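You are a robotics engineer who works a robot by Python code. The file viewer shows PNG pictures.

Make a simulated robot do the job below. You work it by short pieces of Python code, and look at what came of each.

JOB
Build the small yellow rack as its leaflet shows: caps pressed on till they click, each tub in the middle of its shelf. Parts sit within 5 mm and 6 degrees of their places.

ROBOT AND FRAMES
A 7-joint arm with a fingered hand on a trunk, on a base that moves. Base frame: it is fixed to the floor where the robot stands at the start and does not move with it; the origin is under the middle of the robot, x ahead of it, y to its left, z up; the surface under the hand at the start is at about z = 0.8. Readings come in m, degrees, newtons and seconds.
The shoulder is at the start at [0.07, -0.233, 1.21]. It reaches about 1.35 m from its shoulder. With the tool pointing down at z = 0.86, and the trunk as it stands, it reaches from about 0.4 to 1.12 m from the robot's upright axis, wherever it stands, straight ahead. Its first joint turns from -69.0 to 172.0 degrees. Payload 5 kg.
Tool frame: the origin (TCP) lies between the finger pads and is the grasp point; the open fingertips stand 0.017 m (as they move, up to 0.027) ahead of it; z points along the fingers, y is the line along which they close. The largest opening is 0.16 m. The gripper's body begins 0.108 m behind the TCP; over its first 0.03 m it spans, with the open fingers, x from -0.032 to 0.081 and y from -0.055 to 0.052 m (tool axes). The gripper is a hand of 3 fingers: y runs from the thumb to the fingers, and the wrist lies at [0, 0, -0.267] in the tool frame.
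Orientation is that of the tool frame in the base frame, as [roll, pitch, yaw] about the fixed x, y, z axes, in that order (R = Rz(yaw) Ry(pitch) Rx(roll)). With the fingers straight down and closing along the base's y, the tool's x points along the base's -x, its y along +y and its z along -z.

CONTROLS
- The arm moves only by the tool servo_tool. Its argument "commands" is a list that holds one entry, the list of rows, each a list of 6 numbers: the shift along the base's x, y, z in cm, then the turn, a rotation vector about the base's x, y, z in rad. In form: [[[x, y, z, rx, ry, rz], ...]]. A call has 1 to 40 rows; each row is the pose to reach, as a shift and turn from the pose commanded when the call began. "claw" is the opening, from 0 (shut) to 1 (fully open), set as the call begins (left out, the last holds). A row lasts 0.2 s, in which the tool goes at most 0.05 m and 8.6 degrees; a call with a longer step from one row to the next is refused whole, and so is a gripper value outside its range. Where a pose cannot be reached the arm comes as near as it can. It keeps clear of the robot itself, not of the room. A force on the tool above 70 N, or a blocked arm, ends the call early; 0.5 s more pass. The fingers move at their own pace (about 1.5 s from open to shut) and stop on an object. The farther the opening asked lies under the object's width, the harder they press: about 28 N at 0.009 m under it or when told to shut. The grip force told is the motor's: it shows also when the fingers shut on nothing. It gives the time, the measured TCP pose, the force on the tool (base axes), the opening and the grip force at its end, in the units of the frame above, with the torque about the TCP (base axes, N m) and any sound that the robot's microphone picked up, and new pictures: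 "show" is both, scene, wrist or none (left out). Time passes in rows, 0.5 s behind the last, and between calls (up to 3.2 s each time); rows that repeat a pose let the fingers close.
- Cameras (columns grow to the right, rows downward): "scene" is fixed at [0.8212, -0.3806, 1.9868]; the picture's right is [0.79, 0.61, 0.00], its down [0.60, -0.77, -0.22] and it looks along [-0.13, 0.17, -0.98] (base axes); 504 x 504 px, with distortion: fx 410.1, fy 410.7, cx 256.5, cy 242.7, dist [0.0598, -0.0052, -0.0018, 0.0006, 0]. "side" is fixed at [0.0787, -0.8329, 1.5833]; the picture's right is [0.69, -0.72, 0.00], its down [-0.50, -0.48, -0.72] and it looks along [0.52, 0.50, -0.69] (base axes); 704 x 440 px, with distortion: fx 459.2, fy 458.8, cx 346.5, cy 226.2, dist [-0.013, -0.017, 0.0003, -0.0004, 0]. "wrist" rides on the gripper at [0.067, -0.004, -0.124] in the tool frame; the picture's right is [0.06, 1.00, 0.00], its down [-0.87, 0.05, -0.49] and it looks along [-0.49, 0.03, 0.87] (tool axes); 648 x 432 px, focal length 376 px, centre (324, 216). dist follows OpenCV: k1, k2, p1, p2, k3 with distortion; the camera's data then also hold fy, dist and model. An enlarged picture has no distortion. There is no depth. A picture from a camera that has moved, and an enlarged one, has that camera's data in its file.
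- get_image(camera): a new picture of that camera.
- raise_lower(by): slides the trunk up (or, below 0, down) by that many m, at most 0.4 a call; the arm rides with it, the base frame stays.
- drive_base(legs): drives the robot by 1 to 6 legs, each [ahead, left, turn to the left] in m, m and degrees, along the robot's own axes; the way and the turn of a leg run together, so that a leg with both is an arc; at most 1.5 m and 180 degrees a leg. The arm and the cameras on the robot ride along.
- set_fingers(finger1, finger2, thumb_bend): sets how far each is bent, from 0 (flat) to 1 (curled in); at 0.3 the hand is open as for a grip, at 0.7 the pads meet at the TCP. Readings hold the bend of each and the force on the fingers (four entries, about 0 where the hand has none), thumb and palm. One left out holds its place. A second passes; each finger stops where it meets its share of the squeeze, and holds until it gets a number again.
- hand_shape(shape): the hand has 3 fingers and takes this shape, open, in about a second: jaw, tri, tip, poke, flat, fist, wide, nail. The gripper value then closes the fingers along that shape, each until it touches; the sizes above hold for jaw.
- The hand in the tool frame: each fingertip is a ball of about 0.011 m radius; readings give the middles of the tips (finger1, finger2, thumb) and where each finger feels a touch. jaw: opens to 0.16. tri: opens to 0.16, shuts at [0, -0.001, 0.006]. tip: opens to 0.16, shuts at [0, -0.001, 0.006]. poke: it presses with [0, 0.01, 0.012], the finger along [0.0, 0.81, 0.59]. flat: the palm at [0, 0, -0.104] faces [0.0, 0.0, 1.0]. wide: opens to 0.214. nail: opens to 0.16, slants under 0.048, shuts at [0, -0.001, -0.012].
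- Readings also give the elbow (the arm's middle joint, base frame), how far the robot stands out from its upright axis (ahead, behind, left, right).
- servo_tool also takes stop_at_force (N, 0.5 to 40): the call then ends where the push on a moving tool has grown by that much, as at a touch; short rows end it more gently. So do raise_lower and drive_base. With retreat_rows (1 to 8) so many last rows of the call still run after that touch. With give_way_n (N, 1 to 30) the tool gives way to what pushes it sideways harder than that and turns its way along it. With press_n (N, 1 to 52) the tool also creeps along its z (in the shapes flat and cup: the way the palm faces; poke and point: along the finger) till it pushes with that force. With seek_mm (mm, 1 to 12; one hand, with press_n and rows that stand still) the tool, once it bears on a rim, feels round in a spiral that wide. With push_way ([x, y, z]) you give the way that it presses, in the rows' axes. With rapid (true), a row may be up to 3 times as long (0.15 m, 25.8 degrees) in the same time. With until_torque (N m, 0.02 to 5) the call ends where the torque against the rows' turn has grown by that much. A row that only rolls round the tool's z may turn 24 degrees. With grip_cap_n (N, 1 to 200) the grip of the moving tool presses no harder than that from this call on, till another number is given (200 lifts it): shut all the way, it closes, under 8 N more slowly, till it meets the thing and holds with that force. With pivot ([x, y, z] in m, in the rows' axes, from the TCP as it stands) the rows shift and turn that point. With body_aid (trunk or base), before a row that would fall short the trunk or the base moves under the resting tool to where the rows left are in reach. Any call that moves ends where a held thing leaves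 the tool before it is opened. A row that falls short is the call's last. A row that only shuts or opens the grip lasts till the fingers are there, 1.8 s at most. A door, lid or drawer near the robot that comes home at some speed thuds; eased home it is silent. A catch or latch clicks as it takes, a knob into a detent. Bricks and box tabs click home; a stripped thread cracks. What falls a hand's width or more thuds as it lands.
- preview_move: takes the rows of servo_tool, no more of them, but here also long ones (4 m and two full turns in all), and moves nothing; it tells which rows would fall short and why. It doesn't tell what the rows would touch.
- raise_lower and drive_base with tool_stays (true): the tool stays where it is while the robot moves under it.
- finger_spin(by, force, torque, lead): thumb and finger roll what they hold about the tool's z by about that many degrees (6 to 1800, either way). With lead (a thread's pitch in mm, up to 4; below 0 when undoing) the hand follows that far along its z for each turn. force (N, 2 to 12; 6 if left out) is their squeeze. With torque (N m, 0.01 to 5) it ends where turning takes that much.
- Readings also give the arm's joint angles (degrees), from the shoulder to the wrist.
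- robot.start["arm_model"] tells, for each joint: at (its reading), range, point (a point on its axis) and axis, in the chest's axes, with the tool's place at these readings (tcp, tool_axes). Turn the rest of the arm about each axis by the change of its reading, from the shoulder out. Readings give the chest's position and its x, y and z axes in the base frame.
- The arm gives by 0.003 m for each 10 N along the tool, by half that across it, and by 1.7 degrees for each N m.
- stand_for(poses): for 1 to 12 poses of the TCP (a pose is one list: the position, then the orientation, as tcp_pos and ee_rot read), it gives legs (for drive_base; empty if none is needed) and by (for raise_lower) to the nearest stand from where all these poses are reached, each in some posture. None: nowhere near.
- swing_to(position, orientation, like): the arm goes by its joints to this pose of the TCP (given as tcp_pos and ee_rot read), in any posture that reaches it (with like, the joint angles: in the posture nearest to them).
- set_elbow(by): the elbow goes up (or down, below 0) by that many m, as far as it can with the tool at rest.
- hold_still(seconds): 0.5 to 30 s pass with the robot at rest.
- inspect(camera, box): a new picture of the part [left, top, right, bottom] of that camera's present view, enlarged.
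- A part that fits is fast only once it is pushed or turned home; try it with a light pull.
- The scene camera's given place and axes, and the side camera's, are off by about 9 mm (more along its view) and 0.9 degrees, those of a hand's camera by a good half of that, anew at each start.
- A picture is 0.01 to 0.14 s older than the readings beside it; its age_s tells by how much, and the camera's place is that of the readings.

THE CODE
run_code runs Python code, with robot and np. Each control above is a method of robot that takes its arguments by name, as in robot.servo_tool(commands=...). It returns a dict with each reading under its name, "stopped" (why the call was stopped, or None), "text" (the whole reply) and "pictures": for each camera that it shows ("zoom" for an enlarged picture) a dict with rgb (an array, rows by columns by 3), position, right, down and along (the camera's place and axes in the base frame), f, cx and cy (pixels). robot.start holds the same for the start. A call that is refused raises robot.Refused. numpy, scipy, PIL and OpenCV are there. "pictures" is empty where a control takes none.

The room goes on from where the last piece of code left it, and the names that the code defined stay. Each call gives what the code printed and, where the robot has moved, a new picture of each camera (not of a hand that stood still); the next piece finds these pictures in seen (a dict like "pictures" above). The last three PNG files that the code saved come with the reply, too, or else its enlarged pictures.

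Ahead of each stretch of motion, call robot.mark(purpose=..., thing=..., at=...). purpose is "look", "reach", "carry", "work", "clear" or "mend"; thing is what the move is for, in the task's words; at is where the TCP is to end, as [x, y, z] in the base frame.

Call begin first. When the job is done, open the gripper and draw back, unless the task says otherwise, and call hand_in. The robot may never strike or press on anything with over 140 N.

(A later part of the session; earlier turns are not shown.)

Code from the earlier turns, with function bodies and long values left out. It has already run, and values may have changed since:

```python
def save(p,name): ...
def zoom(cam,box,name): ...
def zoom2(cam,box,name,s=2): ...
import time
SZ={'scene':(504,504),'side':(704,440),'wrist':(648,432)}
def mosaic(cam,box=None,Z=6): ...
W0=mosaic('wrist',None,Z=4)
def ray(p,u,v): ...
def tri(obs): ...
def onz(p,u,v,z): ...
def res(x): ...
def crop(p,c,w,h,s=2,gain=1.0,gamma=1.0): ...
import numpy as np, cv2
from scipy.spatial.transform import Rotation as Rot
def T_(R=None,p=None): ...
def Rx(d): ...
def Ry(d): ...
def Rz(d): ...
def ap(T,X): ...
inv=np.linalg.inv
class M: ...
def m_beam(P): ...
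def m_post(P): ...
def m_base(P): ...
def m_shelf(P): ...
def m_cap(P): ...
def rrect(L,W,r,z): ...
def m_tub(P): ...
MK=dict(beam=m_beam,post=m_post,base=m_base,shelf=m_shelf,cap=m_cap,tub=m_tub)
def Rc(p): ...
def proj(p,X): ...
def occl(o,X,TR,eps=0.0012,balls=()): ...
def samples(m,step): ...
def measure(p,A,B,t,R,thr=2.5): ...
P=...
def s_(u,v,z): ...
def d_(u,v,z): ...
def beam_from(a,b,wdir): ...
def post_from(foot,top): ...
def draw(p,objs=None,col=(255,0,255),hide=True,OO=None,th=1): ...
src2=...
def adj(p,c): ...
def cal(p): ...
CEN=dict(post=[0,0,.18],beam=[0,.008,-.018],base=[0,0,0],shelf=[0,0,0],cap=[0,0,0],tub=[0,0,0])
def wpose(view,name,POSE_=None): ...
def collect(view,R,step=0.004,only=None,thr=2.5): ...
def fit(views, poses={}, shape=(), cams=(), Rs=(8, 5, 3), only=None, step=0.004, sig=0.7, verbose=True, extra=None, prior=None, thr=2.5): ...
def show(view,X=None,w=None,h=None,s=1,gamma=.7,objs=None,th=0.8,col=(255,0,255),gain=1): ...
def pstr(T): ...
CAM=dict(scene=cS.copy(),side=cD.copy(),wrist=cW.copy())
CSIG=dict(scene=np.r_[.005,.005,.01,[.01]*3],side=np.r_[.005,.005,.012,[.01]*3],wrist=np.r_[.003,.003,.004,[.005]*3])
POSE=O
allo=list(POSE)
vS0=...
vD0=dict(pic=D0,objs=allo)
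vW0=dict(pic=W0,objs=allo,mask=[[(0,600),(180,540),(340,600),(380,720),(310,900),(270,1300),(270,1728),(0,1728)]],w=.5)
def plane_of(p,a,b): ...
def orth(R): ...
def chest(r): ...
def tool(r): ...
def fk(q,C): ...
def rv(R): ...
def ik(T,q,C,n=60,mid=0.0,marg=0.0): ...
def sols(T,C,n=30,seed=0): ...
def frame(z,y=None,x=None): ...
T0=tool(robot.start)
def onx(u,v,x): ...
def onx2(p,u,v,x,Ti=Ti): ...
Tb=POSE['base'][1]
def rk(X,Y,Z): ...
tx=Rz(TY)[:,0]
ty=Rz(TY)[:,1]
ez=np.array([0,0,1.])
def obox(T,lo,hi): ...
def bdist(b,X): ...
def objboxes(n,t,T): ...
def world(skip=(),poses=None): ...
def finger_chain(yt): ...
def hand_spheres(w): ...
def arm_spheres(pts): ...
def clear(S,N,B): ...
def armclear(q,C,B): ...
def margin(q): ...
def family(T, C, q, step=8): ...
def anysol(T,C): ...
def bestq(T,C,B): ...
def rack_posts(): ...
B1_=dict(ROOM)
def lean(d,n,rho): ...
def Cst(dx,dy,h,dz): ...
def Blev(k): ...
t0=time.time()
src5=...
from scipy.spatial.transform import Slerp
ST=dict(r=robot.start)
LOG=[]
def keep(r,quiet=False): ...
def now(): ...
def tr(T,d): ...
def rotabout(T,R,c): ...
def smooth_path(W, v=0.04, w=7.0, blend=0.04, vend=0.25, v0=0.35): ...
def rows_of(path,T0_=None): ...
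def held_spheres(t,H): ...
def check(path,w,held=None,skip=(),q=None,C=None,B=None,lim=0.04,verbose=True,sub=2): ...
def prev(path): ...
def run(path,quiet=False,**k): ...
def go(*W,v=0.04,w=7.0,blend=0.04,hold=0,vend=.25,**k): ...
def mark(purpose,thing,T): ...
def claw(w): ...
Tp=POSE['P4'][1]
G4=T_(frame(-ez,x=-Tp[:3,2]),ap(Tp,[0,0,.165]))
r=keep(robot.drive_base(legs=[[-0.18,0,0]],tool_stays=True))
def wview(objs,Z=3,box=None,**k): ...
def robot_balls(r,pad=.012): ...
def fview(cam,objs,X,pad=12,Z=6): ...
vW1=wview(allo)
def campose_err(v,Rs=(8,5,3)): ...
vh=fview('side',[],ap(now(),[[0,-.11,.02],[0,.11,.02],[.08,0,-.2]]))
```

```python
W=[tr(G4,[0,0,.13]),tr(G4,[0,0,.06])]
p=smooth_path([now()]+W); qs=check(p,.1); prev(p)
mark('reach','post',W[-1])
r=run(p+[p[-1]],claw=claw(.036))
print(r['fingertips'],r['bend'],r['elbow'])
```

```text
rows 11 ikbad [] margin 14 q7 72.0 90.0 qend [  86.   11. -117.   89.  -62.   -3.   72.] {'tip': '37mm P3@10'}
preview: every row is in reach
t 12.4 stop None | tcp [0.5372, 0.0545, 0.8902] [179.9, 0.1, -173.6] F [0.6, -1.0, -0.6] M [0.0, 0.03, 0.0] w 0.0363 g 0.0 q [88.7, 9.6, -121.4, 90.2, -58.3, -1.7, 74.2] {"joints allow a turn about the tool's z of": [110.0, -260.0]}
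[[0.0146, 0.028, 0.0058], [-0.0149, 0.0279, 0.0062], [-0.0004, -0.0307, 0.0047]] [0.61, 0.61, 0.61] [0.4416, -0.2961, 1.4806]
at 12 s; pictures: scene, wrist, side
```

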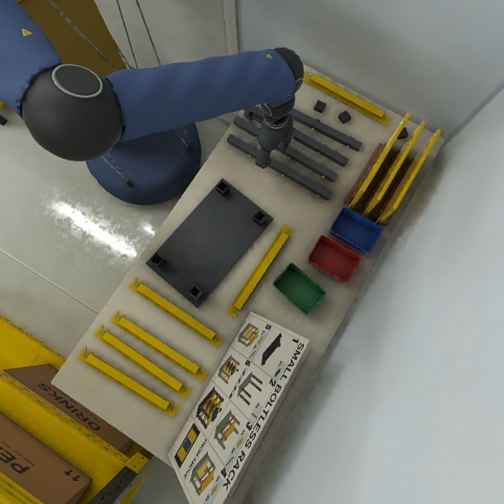

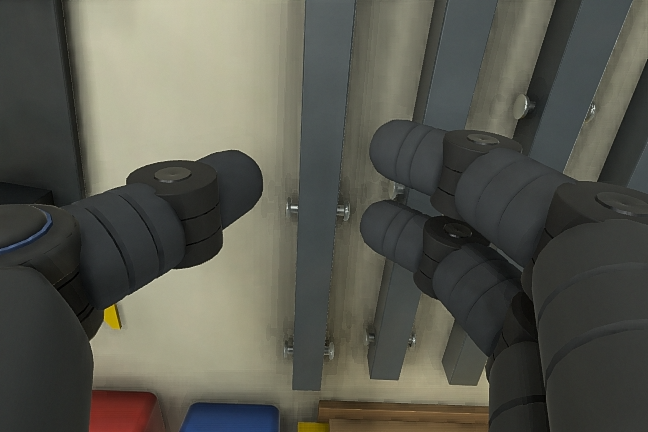

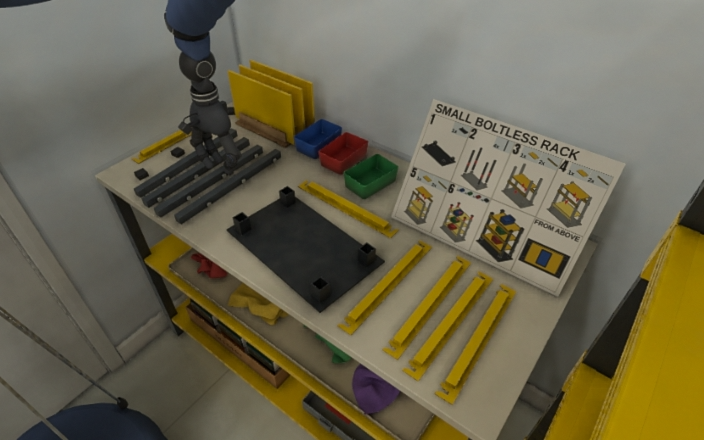

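```python
src6='''
HE=T_(orth(np.array([[.0623,-.869,-.4905],[.998,.0545,.0303],[0,-.4915,.871]])),[.0665,-.0045,-.1238])
def pert(T,d): return T_(Rot.from_rotvec(d[3:]).as_matrix()@T[:3,:3],T[:3,3]+d[:3])
def avgT(A,B): return T_(Rot.from_rotvec(rv(B[:3,:3]@A[:3,:3].T)/2).as_matrix()@A[:3,:3],(A[:3,3]+B[:3,3])/2)
SN={}
def snap(r,wp=None):
    k=r['time_s']
    if k not in SN: SN[k]=dict(T=tool(r),d=np.zeros(6),w=False)
    if wp is not None and not SN[k]['w']:
        SN[k]['T']=avgT(tool(r),T_(Rc(wp),wp['position'])@inv(HE)); SN[k]['w']=True
    return k
SSIG=np.r_[[.00035]*3,[np.radians(.07)]*3]
def vtool(v,D=None): s=SN[v['snap']]; return pert(s['T'],s['d'] if D is None else D.get(v['snap'],s['d']))
def vcam(v,C=None,D=None):
    p=v['pic']
    if p['cam']=='wrist':
        T=vtool(v,D)@HE; p=dict(p); p['position']=T[:3,3]; p['right'],p['down'],p['along']=T[:3,:3].T
    return adj(p,(C or CAM)[p['cam']])
def wpose(view,name,POSE_=None,D=None):
    t,T=(POSE_ or POSE)[name]
    return vtool(view,D)@T if name.startswith('h') else T
def fit(views,poses={},shape=(),cams=(),Rs=(8,5,3),only=None,step=0.004,sig=0.7,verbose=True,extra=None,thr=2.5,snaps=True):
    sn=sorted({v['snap'] for v in views if 'snap' in v and (v['pic']['cam']=='wrist' or any(n.startswith('h') for n in v['objs']))}) if snaps else []
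    for R in Rs:
        obs=[o for v in views for o in collect(v,R*v.get('rs',1),step,only,thr)]
        var=[('P',k,0) for k in shape]+[('C',c,i) for c in cams for i in range(6)]+[('O',n,i) for n,d in poses.items() for i in ((0,1,5) if d=='plane' else range(6) if d=='full' else d)]+[('D',k,i) for k in sn for i in range(6)]
        def state(x):
            P2=dict(P); C2={k:v.copy() for k,v in CAM.items()}; dl={}; D2={k:SN[k]['d'].copy() for k in sn}
            for (a,k,i),v in zip(var,x):
                if a=='P': P2[k]+=v
                elif a=='C': C2[k][i]+=v
                elif a=='D': D2[k][i]+=v
                else: dl.setdefault(k,np.zeros(6))[i]=v
            O2={}
            for n,(t,T) in POSE.items():
                if n in dl:
                    c=ap(T,CEN[t]); Rr=Rot.from_rotvec(dl[n][3:]).as_matrix(); T=T_(Rr,c-Rr@c+dl[n][:3])@T
                if P2['zt']!=P['zt'] and not n.startswith('h'): T=T.copy(); T[2,3]+=P2['zt']-P['zt']
                O2[n]=[t,T]
            return P2,C2,O2,D2
        mc={}
        def rs(x,sel=None,base=None):
            P2,C2,O2,D2=state(x); key=tuple(P2.values()); r=[]; cc={}
            for k,o in enumerate(obs):
                if sel is not None and not sel(o): r.append(base[k]); continue
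                t=O2[o['n']][0]
                if (t,key) not in mc: mc[(t,key)]=MK[t](P2).V
                V=mc[(t,key)]; X=ap(wpose(o['view'],o['n'],O2,D2),V[o['I']]+(V[o['J']]-V[o['I']])*o['t'][:,None])
                v=o['view']
                if id(v) not in cc: cc[id(v)]=vcam(v,C2,D2)
                r.append(((proj(cc[id(v)],X)-o['q'])*o['nr']).sum(1)/v.get('rs',1))
            pr=[C2[c]/CSIG[c] for c in cams]+[D2[k]/SSIG for k in sn]+[np.array([v/(0.01 if (a=='P' or (a=='O' and i<3)) else 0.1) for (a,k,i),v in zip(var,x)])]
            if extra: pr.append(np.asarray(extra(P2,C2,O2),float))
            return r,np.concatenate(pr)
        x=np.zeros(len(var)); w0=np.concatenate([o['w'] for o in obs])
        for it in range(2):
            r,pr=rs(x); r0=np.concatenate(r); Jm=np.zeros((len(r0),len(x))); Jp=np.zeros((len(pr),len(x)))
            for j,(a,k,i) in enumerate(var):
                y=x.copy(); y[j]+=1e-5
                sel=(lambda o:o['n']==k) if a=='O' else (lambda o:o['view']['pic']['cam']==k) if a=='C' else (lambda o:o['view'].get('snap')==k) if a=='D' else None
                r1,p1=rs(y,sel,r); Jm[:,j]=(np.concatenate(r1)-r0)/1e-5; Jp[:,j]=(p1-pr)/1e-5
            dx=np.zeros(len(x))
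            for s in (R/2,R/3,R/4,max(sig,R/6),max(sig,R/6),max(sig,R/6)):
                e=r0+Jm@dx; w=w0/(1+(e/s)**2)/(sig*2.5)**2
                H=Jm.T@(Jm*w[:,None])+Jp.T@Jp; dx=-np.linalg.solve(H,Jm.T@(w*r0)+Jp.T@pr)
            x=x+dx
        r,pr=rs(x); P2,C2,O2,D2=state(x); P.update(P2); CAM.update(C2); POSE.update(O2)
        for k in sn: SN[k]['d']=D2[k]
        e=np.concatenate(r)
    if verbose:
        s=''
        for v in views:
            ee=[a for a,o in zip(r,obs) if o['view'] is v]; ee=np.concatenate(ee) if ee else np.zeros(0)
            s+=' %s:%d/%.2f'%(v['pic']['cam'][:2],len(ee),np.median(np.abs(ee)) if len(ee) else 0)
        print('fit',s)
    sd=np.sqrt(np.diag(np.linalg.inv(H)))
    return dict(obs=obs,r=r,sd=dict(zip(var,sd)))
def sdof(f,k): return np.array([v*(1000 if kk[2]<3 else 57.3) for kk,v in f['sd'].items() if kk[1]==k]).round(2)
def show(view,X=None,w=None,h=None,s=1,gamma=.7,objs=None,th=0.8,col=(255,0,255),gain=1):
    p=vcam(view)
    if X is not None: p=crop(p,proj(p,X)[0],w,h or w,s,gamma=gamma,gain=gain)
    else:
        H,W=p['rgb'].shape[:2]
        if w: s=w/W
        p=crop(p,(W/2,H/2),W,H,s,gamma=gamma,gain=gain)
    if objs==[]: return p['rgb']
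    return draw(p,objs,OO={n:[POSE[n][0],wpose(view,n)] for n in view['objs']},th=th,col=col)
def wview(objs,Z=3,box=None,**k):
    p=mosaic('wrist',box,Z=Z); r=ST['r']; T=now()
    HS,HN=hand_spheres(r['width']); balls=[(ap(T,s[:3]),s[3]+.005) for s,n in zip(HS,HN) if n in('tip','finger')]
    return dict(pic=p,objs=list(objs),snap=snap(r,p),balls=balls,r={a:b for a,b in r.items() if a!='pictures'},w=k.get('w',.5),rs=k.get('rs',1.5))
def fview(cam,objs,X,pad=12,Z=6):
    p0=cal(dict(robot.start['pictures'][cam],cam=cam)); u=proj(p0,np.atleast_2d(X)); W,H=SZ[cam]
    box=[max(0,u[:,0].min()-pad),max(0,u[:,1].min()-pad),min(W,u[:,0].max()+pad),min(H,u[:,1].max()+pad)]
    for i,t in((0,W/Z),(1,H/Z)):
        if box[i+2]-box[i]<t: c=np.clip((box[i]+box[i+2])/2,t/2,(W,H)[i]-t/2); box[i]=c-t/2; box[i+2]=c+t/2
    r=ST['r']; return dict(pic=mosaic(cam,box,Z),objs=list(objs),snap=snap(r),balls=robot_balls(r),r={a:b for a,b in r.items() if a!='pictures'})
'''
open('vis3.py','w').write(src6); exec(src6)
exec(src2[src2.index('def collect'):src2.index('def fit')].replace("p=cal(view['pic'])","p=vcam(view)"))
vW0['snap']=snap(robot.start,W0); vW0['rs']=1.5; vW1['snap']=snap(vW1['r'],vW1['pic']); vW1['rs']=1.5
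vW2=wview(allo)
hb=ap(now(),[[0,-.06,.02],[0,.06,.02],[.08,0,-.2]])
vD2=fview('side',allo,hb); vS2=fview('scene',allo,hb)
def overlay_hand(v,X=None,w=None,s=1,gamma=.5):
    p=vcam(v); H,W=p['rgb'].shape[:2]
    p=crop(p,(W/2,H/2),W,H,s,gamma=gamma) if X is None else crop(p,proj(p,X)[0],w,w,s,gamma=gamma); im=p['rgb']
    for t in ap(vtool(v),np.array(v['r']['fingertips'])):
        d=(t-p['position']); d/=np.linalg.norm(d); a=np.cross(d,[0,0,1]); a/=np.linalg.norm(a); b=np.cross(d,a)
        for th in np.linspace(0,6.28,40):
            u=proj(p,t+.011*(a*np.cos(th)+b*np.sin(th)))[0]; cv2.circle(im,(int(u[0]),int(u[1])),1,(0,255,0),-1)
    return im
save(show(vW2,w=1400),'l1.png'); save(np.hstack([overlay_hand(vD2,now()[:3,3]+[0,0,.05],460,1.6),overlay_hand(vS2,now()[:3,3],460,1.6)]),'l2.png'); save(overlay_hand(vW2,s=.7),'l3.png')
```

```text
at 12 s; pictures: l1.png, l2.png, l3.png
```

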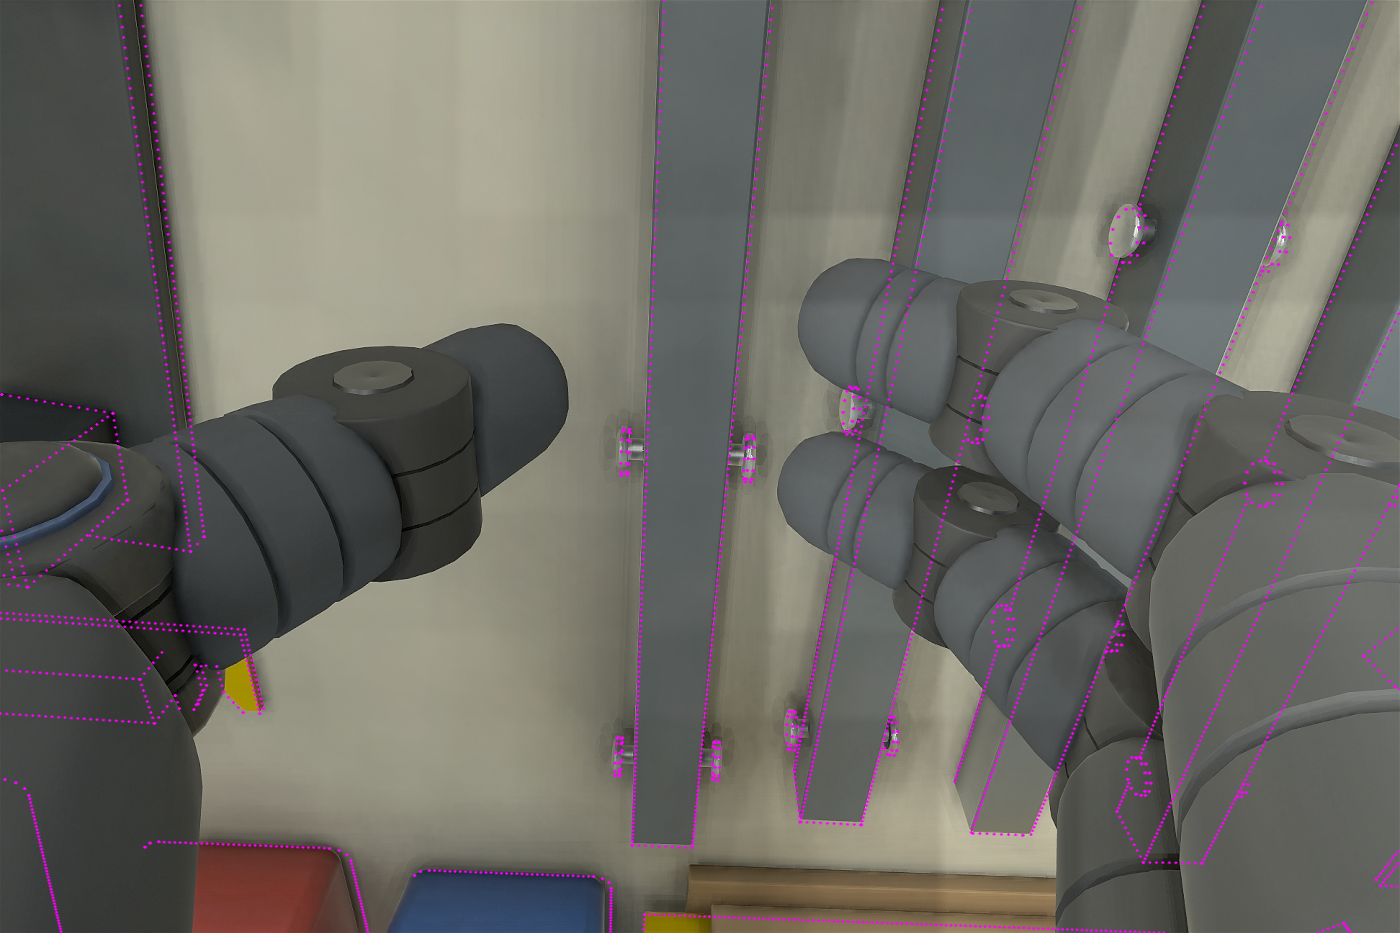

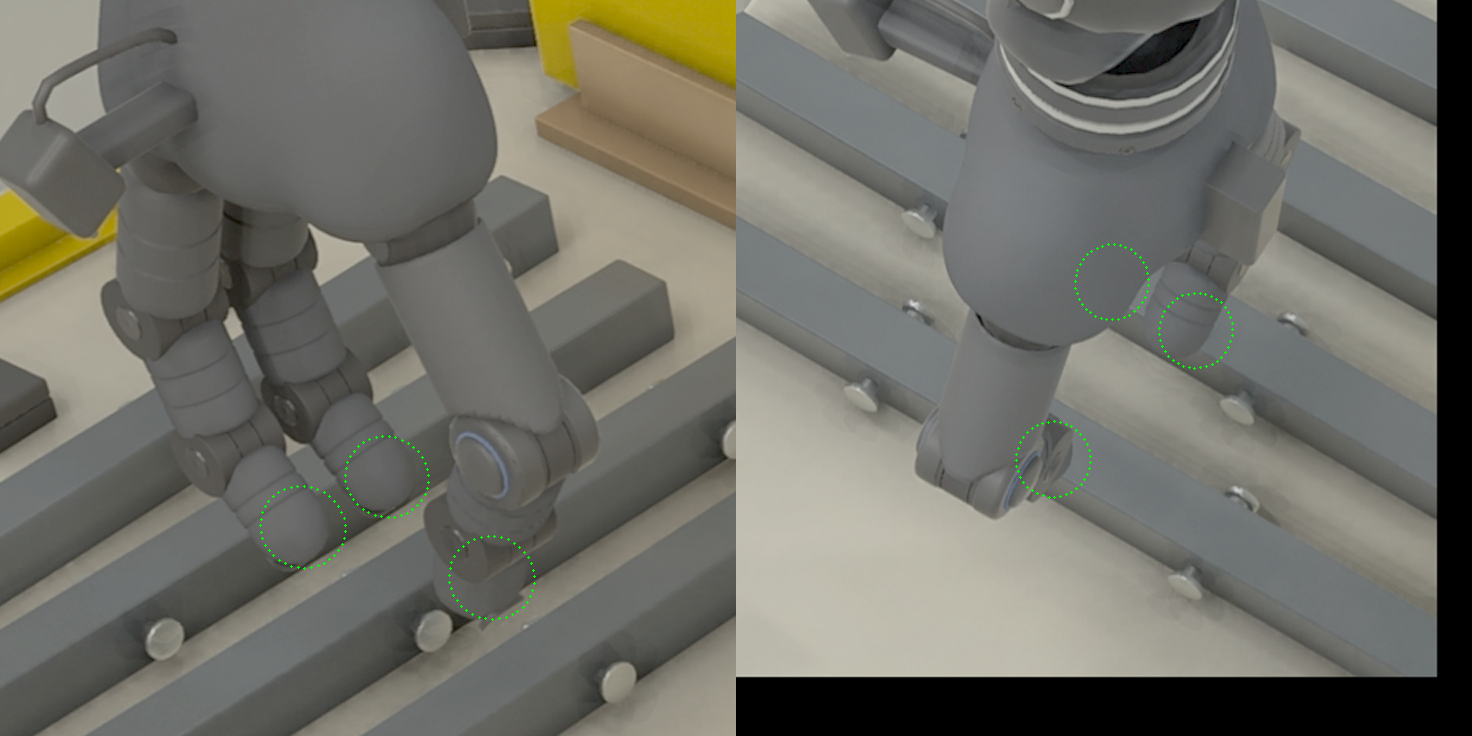

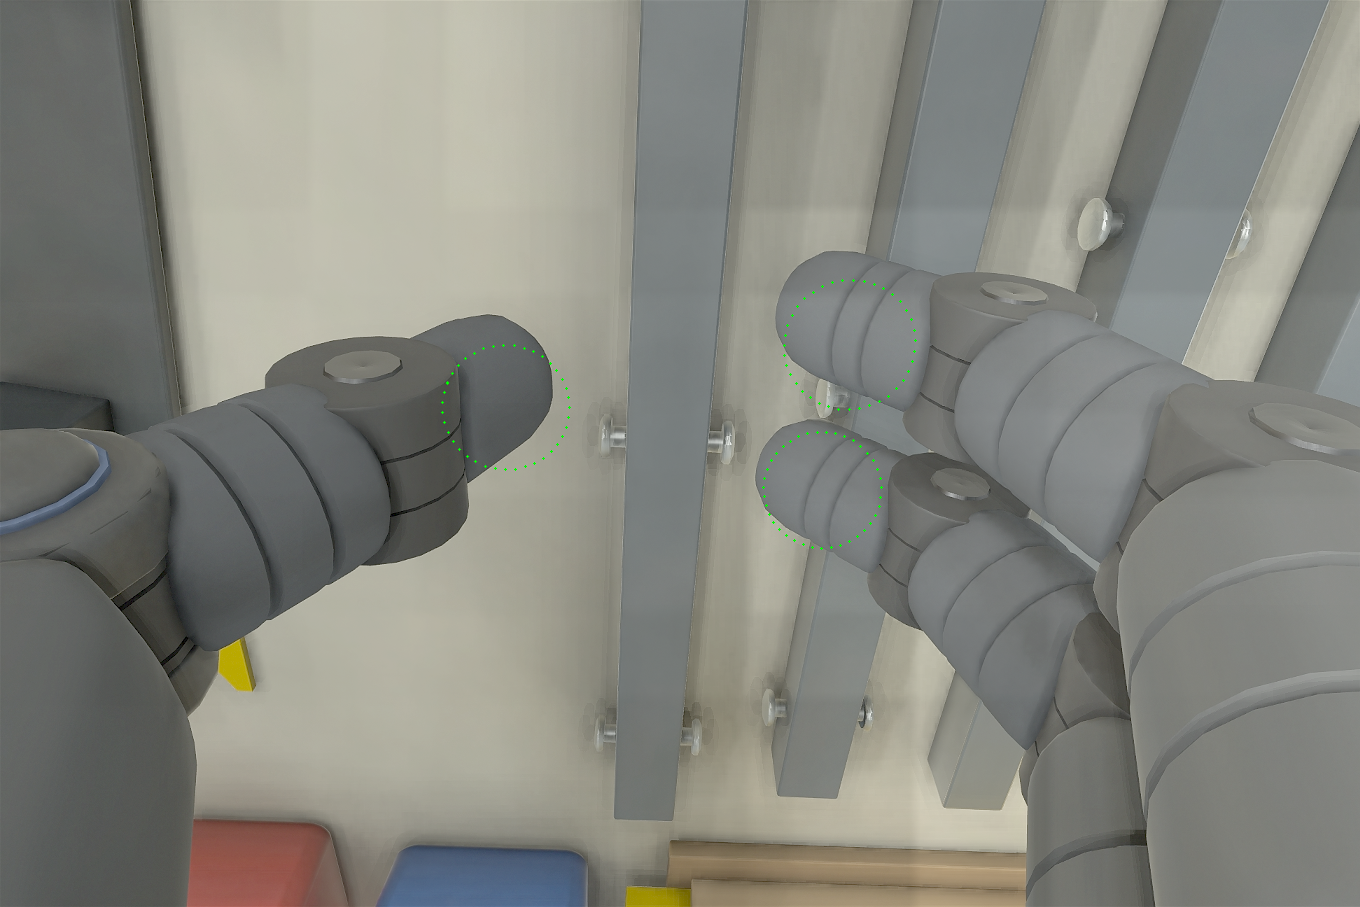

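```python
ps={n:('full' if n[0]=='S' else 'plane') for n in allo}
V0=[vS0,vD0,vW0,vW1,vW2]
f=fit(V0,ps,shape=list(P),cams=['scene','side','wrist'],Rs=(8,5,3,2.5))
print({k:float(round(v*1000,2)) for k,v in P.items()}); print(CAM, sdof(f,'wrist'))
for n in ['base','P1','P4']: print(n,pstr(POSE[n][1]),sdof(f,n))
print({k:s['d'] for k,s in SN.items()})
Hp=inv(vtool(vW2))@POSE['P4'][1]; print(ap(Hp,[0,0,.165]),Hp[:3,2])
# finger joints from wrist + side
pw=vcam(vW2); pd=crop(vcam(vD2),proj(cal(vD2['pic']),now()[:3,3]+[0,0,.05])[0],460,460,1.6); Ti2=inv(vtool(vW2))
for nm,(a,b) in dict(f1k1=((1305,425),(128,325)),f1k2=((1013,292),(200,465)),f2k2=((960,483),(288,405)),tk2=((362,367),(452,545))).items():
    X,e=tri([(pw,a[0]/.7,a[1]/.7),(pd,*b)]); print(nm,ap(Ti2,X),e)
```

```text
fit  sc:2707/0.26 si:2670/0.21 wr:938/0.31 wr:902/0.24 wr:287/0.54
{'bL': 308.68, 'bl': 254.3, 'bt': 2.54, 'bH': 35.87, 'bS': 140.39, 'bsw': 6.99, 'bmw': 16.59, 'bws': 14.78, 'bwc': 26.41, 'bw0': 10.08, 'bw1': 29.7, 'bD': 14.8, 'pa': 21.3, 'pc': 2.37, 'pc2': 1.64, 'pL': 360.6, 'pz1': 87.16, 'pdz': 120.33, 'prh': 6.16, 'ph0': 5.42, 'ph1': 7.1, 'aW': 198.56, 'aL': 340.48, 'at': 7.8, 'asx': 70.2, 'asy': 140.44, 'aso': 28.11, 'asi': 22.94, 'ah': 47.6, 'sW': 159.44, 'sL': 253.9, 'st': 9.37, 'ca': 28.36, 'ch': 14.05, 'tL': 130.33, 'tW': 88.24, 'tLb': 119.21, 'tWb': 80.93, 'tH': 48.91, 'tr': 7.4, 'tw': 3.02, 'zt': 805.27}
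{'scene': array([-0.0076, -0.0018,  0.0068,  0.0086, -0.0015, -0.0083]), 'side': array([ 0.0011, -0.0031, -0.0177, -0.0036, -0.0048, -0.004 ]), 'wrist': array([ 0.0006,  0.0023,  0.0046, -0.0028, -0.0009,  0.0019])} [1.65 1.95 2.8  0.07 0.07 0.1 ]
base [ 0.5375 -0.2493  0.8053] [ 0.    0.   -1.57] [1.67 1.65 0.11]
P1 [0.3561 0.2038 0.8158] [90.    0.   98.64] [1.82 1.6  0.11]
P4 [0.3763 0.0359 0.8158] [90.    0.   96.18] [1.74 1.57 0.11]
{0.0: array([-0.0001, -0.0001, -0.    , -0.0005,  0.0002,  0.0002]), 9.1: array([ 0.0001,  0.    ,  0.0001, -0.    , -0.0004,  0.    ]), 12.4: array([ 0.0001,  0.0001, -0.0001,  0.0005,  0.0002, -0.0003])}
[-0.0018 -0.001   0.0746] [-1.     -0.0034  0.0017]
f1k1 [ 0.0335  0.054  -0.0586] [0.4, 0.4]
f1k2 [ 0.0311  0.0431 -0.0174] [0.2, 0.2]
f2k2 [ 0.0018  0.0418 -0.0204] [0.8, 0.8]
tk2 [ 0.018  -0.0435 -0.0231] [0.4, 0.4]
at 12 s; pictures: none, as the robot has not moved
```

```python
def finger_chain(yt):
    d=yt-.029
    return [np.array([.041,-.105]),np.array([.054+d*.272,-.0586-d*.05]),np.array([.043+d*.704,-.020-d*.06]),np.array([yt,.0055])]
G=tr(now(),[0,0,-.0655]); p=smooth_path([now(),G],v=.025); check(p,.036)
mark('reach','post',G)
r=run(p)
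r=run([now()],claw=0.0); print(r['text'])
```

```text
rows 5 ikbad [] margin 24 q7 68.0 73.0 qend [  81.   10. -118.   84.  -60.   -6.   68.] {'finger': '6mm P3@4', 'tip': '0mm P3s1@4'}
t 13.9 stop None | tcp [0.5387, 0.0552, 0.8267] [179.9, 0.1, -173.6] F [0.1, 0.1, 0.6] M [-0.04, 0.03, 0.02] w 0.0363 g 0.1 q [84.1, 8.2, -123.3, 85.2, -55.5, -3.4, 71.4] {"joints allow a turn about the tool's z of": [110.0, -250.0]}
t 15.3 stop None | tcp [0.5378, 0.0523, 0.8262] [179.9, 0.1, -173.6] F [-0.2, -0.3, 0.6] M [0.02, 0.02, 0.01] w 0.0192 g 28.0 q [84.1, 8.3, -123.3, 85.3, -55.4, -3.5, 71.4] {'mean force': [-0.23, 0.13, -0.06], 'touch': [[0.0147, 0.012, 0.0062], [-0.0153, 0.0134, 0.0063], [0.0, -0.0092, 0.0043]], "joints allow a turn about the tool's z of": [110.0, -250.0]}
time_s: 15.3
tcp_pos: [0.5378, 0.0523, 0.8262]
ee_rot: [179.9, 0.1, -173.6]
wrist_force: [-0.2, -0.3, 0.6]
mean force: [-0.23, 0.13, -0.06]
torque: [0.02, 0.02, 0.01]
width: 0.0192
grip_force: 28.0
shape: jaw
bend: [0.65, 0.65, 0.66]
finger forces: [11.8, 11.9, 0.0, 0.0, 23.6, 0.0]
fingertips: [[0.0147, 0.0198, 0.0061], [-0.0144, 0.0206, 0.0059], [-0.0003, -0.0183, 0.0037]]
touch: [[0.0147, 0.012, 0.0062], [-0.0153, 0.0134, 0.0063], [0.0, -0.0092, 0.0043]]
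joint angles: [84.1, 8.3, -123.3, 85.3, -55.4, -3.5, 71.4]
elbow: [0.4401, -0.2824, 1.4354]
joints allow a turn about the tool's z of: [110.0, -250.0]
trunk travel left (down, up): [-0.899, 0.041]
robot x, y, heading: [-0.1819, -0.0016, -0.3]
stands out: [0.791, 0.28, 0.28, 0.378]
chest position: [-0.1772, -0.0023, 1.5116]
chest axes: [[1.0, 0.0, -0.0053], [0.0, 1.0, 0.0019], [0.0053, -0.0019, 1.0]]
at 15 s; pictures: scene, wrist, side
```

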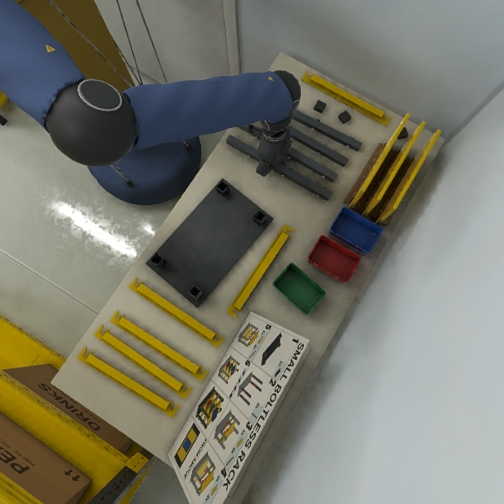

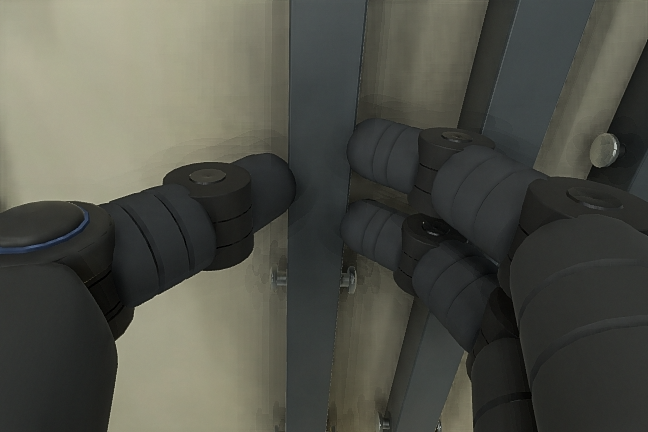

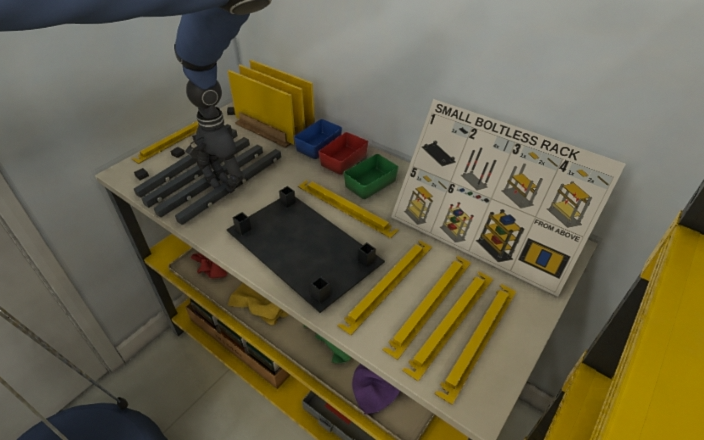

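```python
def interp(A,B,t): return T_(Rot.from_rotvec(rv(B[:3,:3]@A[:3,:3].T)*t).as_matrix()@A[:3,:3],A[:3,3]+(B[:3,3]-A[:3,3])*t)
def socket(nm):
    gx,gy=dict(BL=(1,1),FL=(-1,1),BR=(1,-1),FR=(-1,-1))[nm]; return POSE['base'][1]@T_(None,[gx*.07,gy*.14,P['at']])
def post_goal(nm,H,dz=0):
    # tool pose that stands the held post in its socket, hand from the right
    out=[tr(socket(nm)@T_(Rz(a)),[0,0,dz])@inv(H) for a in(0,180)]
    return max(out,key=lambda T:T[1,2])
POSE['hP4']=['post',inv(now())@POSE['P4'][1]]
vW3=wview(['hP4','P3','P2'])
f=fit([vW3],{'hP4':'full'},Rs=(14,8,4,3)); print(pstr(POSE['hP4'][1]),sdof(f,'hP4'))
H=POSE['hP4'][1]; Gs=post_goal('BL',H,.075); A=tr(now(),[0,0,.07])
Mid=interp(A,Gs,.5); Mid[:3,3]=[.56,-.02,1.03]
p=smooth_path([now(),A,Mid]); qs=check(p,.02,('post',H),skip=['P4']); p2=smooth_path([Mid,Gs]); check(p2,.02,('post',H),skip=['P4'],q=qs[-1])
if prev(p):
    mark('carry','post',post_goal('BL',H)); r=run(p+[p[-1]]*3); print(r['fingertips'],r['touch'])
```

```text
fit  wr:109/0.61
[0.1654 0.0007 0.0085] [-90.57  12.83  89.9 ] [1.41 0.28 2.2  0.99 2.   0.22]
rows 12 ikbad [] margin 24 q7 14.0 72.0 qend [  78.   47. -106.  116.  -21.  -20.   14.] {'finger': '27mm P3@0', 'tip': '17mm P3s1@0', 'held': '17mm table@0'}
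rows 10 ikbad [] margin 28 q7 -26.0 9.0 qend [ 57.  53. -94.  91.  14.  40. -26.] {'held': '32mm basek11@7'}
preview: every row is in reach
t 18.4 stop None | tcp [0.5606, -0.0169, 1.031] [159.6, 43.0, -153.3] F [-0.6, -0.1, -1.4] M [-0.01, 0.0, 0.01] w 0.0193 g 28.0 q [90.6, 42.9, -123.0, 116.3, -11.6, -19.8, 20.0] {'mean force': [-0.13, 0.36, -1.83], 'touch': [[0.0154, 0.0123, 0.0047], [-0.0151, 0.0121, 0.0051], [0.0005, -0.0105, 0.004]], "joints allow a turn about the tool's z of": [160.0, -200.0]}
[[0.0147, 0.0198, 0.0061], [-0.0144, 0.0206, 0.0059], [-0.0003, -0.0183, 0.0037]] [[0.0154, 0.0123, 0.0047], [-0.0151, 0.0121, 0.0051], [0.0005, -0.0105, 0.004]]
at 18 s; pictures: scene, wrist, side, 200_zoom.png, 201_zoom.png, 202_zoom.png
```

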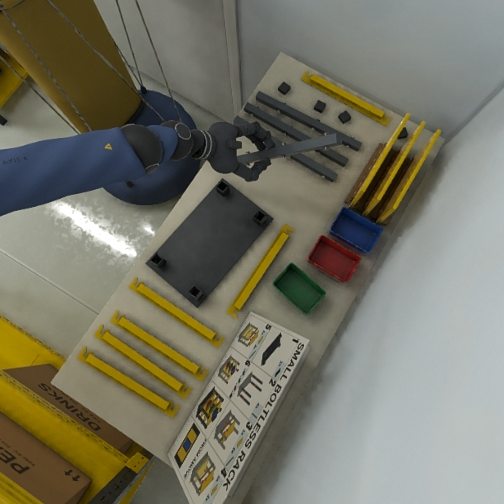

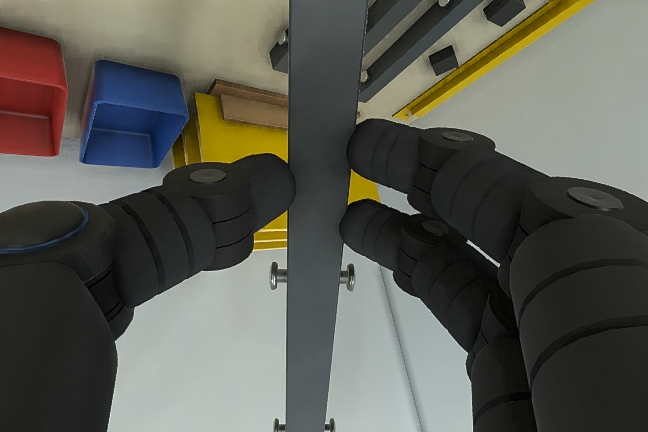

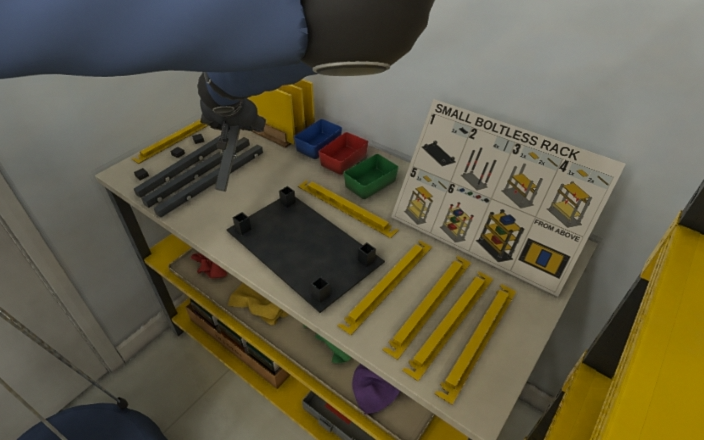

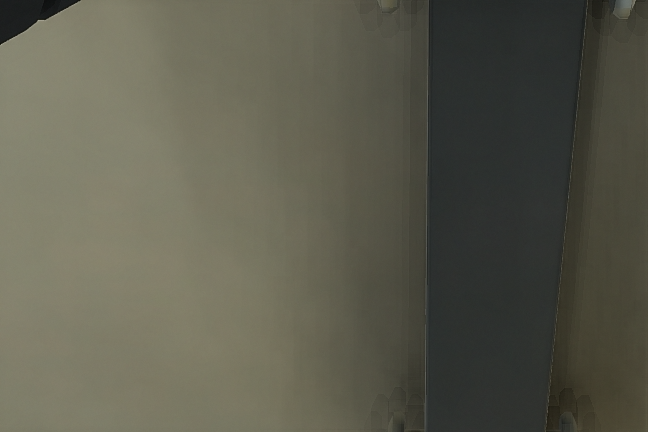

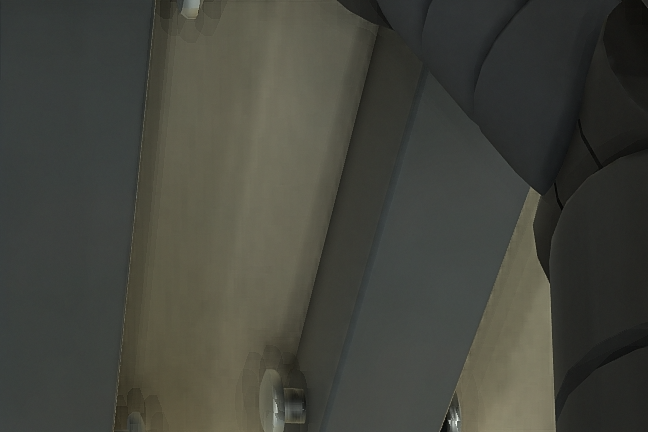

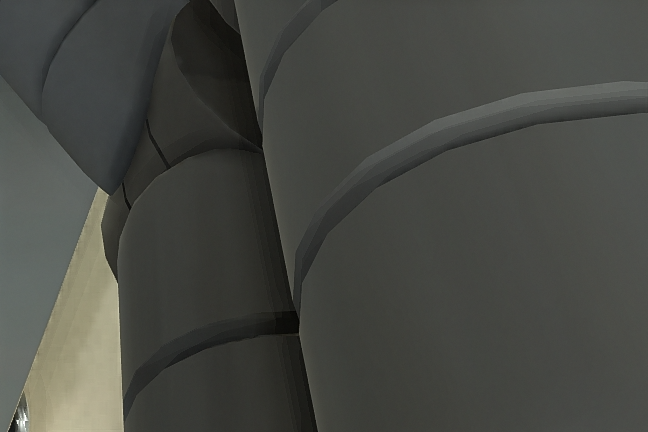

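```python
POSE['hP4']=['post',inv(tool(vW3['r']))@POSE['P4'][1]]
rest=[n for n in allo if n!='P4']; ob=rest+['hP4']
pe=ap(now()@POSE['hP4'][1],[[0,0,0],[0,0,.36]])
vW4=wview(ob); vS4=fview('scene',ob,pe); vD4=fview('side',ob,pe)
def trio(vs,X,w=800,s=.85,**k): return np.hstack([show(v,X,w,w,s,**k) for v in vs])
save(show(vW4,w=1300),'l1.png'); save(trio([vS4,vD4],pe.mean(0)),'l2.png')
```

```text
at 18 s; pictures: l1.png, l2.png
```

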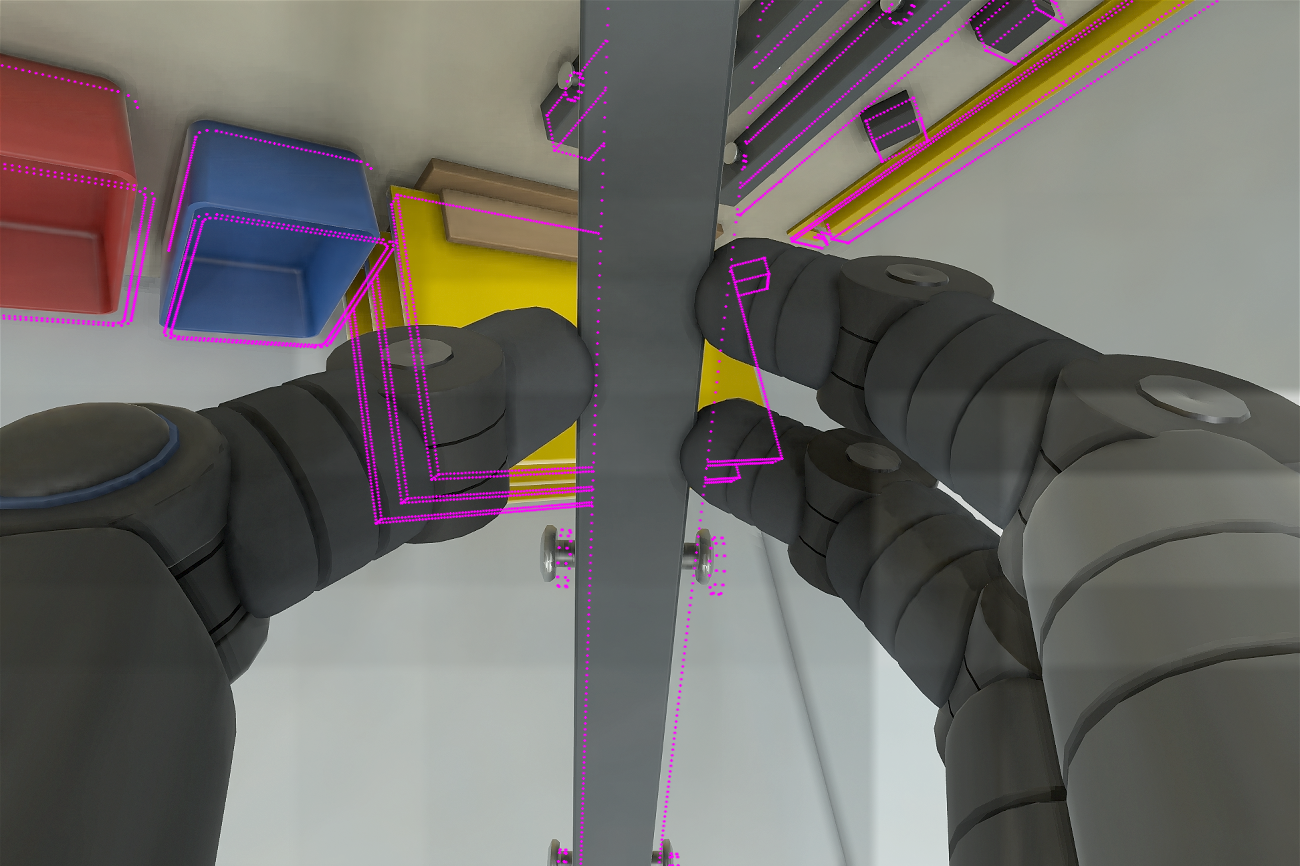

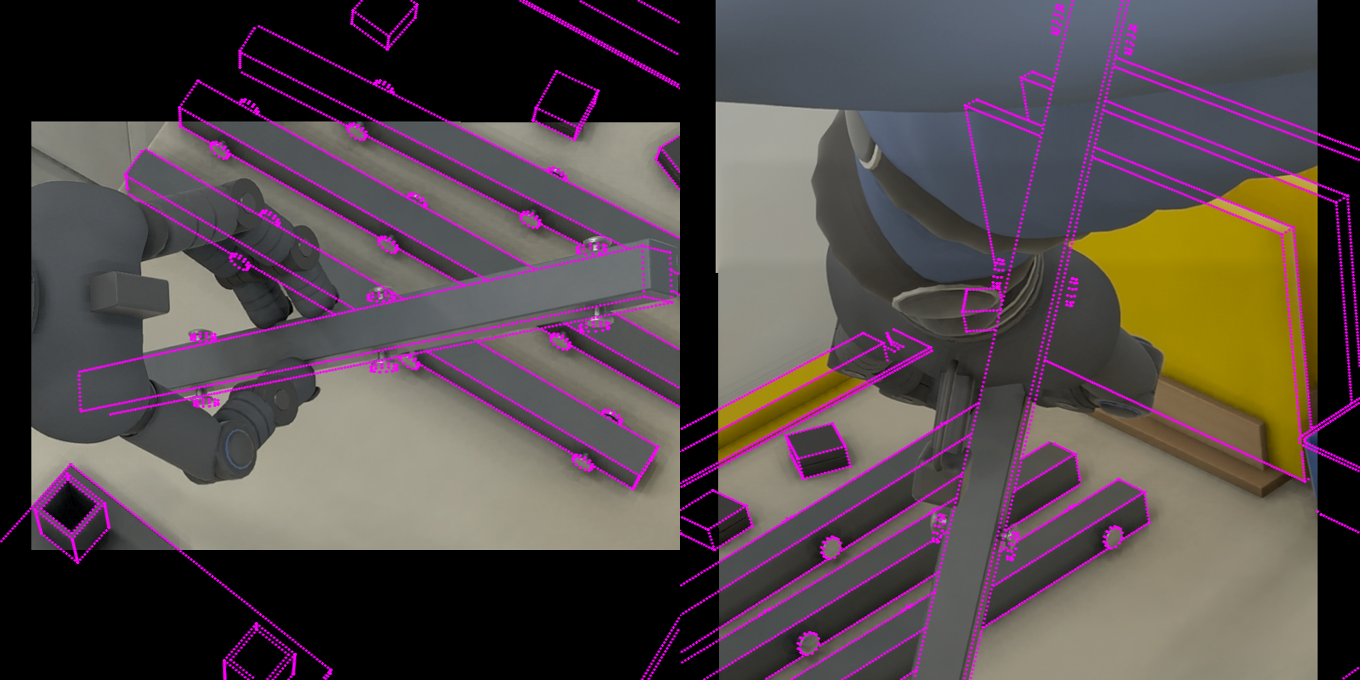

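```python
def lock(v,only=None,Rs=(16,10,5)):
    # let the snapshot float so that the edges are found
    global SSIG
    s=SSIG.copy(); SSIG=s*100; fit([v],Rs=Rs,only=only,verbose=True); SSIG=s; print('snap',SN[v['snap']]['d'][:3]*1000,np.degrees(SN[v['snap']]['d'][3:]))
POSE['hP4'][1]=tr(POSE['hP4'][1],[0,-.003,0])
fit([vW4],{'hP4':[0,1,2,5]},only=['hP4'],Rs=(16,10,5),snaps=False)
lock(vW4,rest)
def scale(P2,C2,O2): return [(P2['asy']-.14)/.00005,(P2['bS']-.14)/.00005,(P2['pdz']-.12)/.00005,(P2['asx']-.07)/.0001]
ps['hP4']='full'
VA=V0+[vW4,vS4,vD4]
f=fit(VA,ps,shape=list(P),cams=['scene','side','wrist'],Rs=(10,6,4,3,2.5),extra=scale)
def report(f,ns):
    print({k:float(round(v*1000,2)) for k,v in P.items()}); print(CAM, sdof(f,'wrist'))
    for n in ns: print(n,pstr(POSE[n][1]),sdof(f,n))
    print({k:(s['d']/SSIG).round(1) for k,s in SN.items()})
report(f,['base','P1','hP4'])
save(show(vW4,w=1300),'l1.png'); save(trio([vS4,vD4],pe.mean(0)),'l2.png')
```

```text
fit  wr:61/0.43
fit  wr:356/1.01
snap [-8.7377  0.6113 -3.403 ] [ 0.3962 -2.0354  0.0431]
fit  sc:2714/0.27 si:2674/0.21 wr:932/0.33 wr:922/0.24 wr:274/0.54 wr:465/0.21 sc:479/0.24 si:365/0.23
{'bL': 307.79, 'bl': 253.57, 'bt': 2.52, 'bH': 35.77, 'bS': 140.0, 'bsw': 6.97, 'bmw': 16.61, 'bws': 14.75, 'bwc': 26.42, 'bw0': 10.06, 'bw1': 29.61, 'bD': 14.75, 'pa': 21.23, 'pc': 3.07, 'pc2': 1.57, 'pL': 359.56, 'pz1': 86.9, 'pdz': 120.0, 'prh': 6.16, 'ph0': 5.37, 'ph1': 7.05, 'aW': 198.23, 'aL': 339.44, 'at': 7.64, 'asx': 70.0, 'asy': 140.01, 'aso': 28.01, 'asi': 22.87, 'ah': 47.46, 'sW': 159.16, 'sL': 253.24, 'st': 9.28, 'ca': 28.31, 'ch': 13.98, 'tL': 129.98, 'tW': 87.98, 'tLb': 118.95, 'tWb': 80.71, 'tH': 48.74, 'tr': 7.36, 'tw': 3.01, 'zt': 802.2}
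{'scene': array([-0.0026, -0.0012,  0.0131,  0.0082, -0.0008, -0.0076]), 'side': array([ 0.0011, -0.0048, -0.008 , -0.0035, -0.0042, -0.0034]), 'wrist': array([ 0.002 ,  0.0059,  0.0109, -0.0026, -0.0009,  0.0028])} [1.28 1.24 0.71 0.06 0.07 0.07]
base [ 0.5427 -0.2458  0.8022] [ 0.    0.   -1.63] [1.11 1.16 0.08]
P1 [0.3623 0.2061 0.8127] [90.   0.  98.6] [1.03 1.17 0.09]
hP4 [ 0.1679 -0.001   0.0168] [-93.06   2.63  89.41] [1.13 1.2  1.19 0.74 0.3  0.11]
{0.0: array([-0.4, -0.3, -0.4, -0.3,  0.4,  0.2]), 9.1: array([ 0.1,  0.1, -0.2,  0.1, -0.1,  0. ]), 12.4: array([-0. ,  0.6, -0.1,  0.6,  0.2, -0.3]), 15.3: array([-0.7,  0.7,  0.1,  0.1, -0. ,  0.4]), 18.4: array([ 0.3, -0.4,  0.7,  0. , -0.3, -0.4])}
at 18 s; pictures: l1.png, l2.png
```

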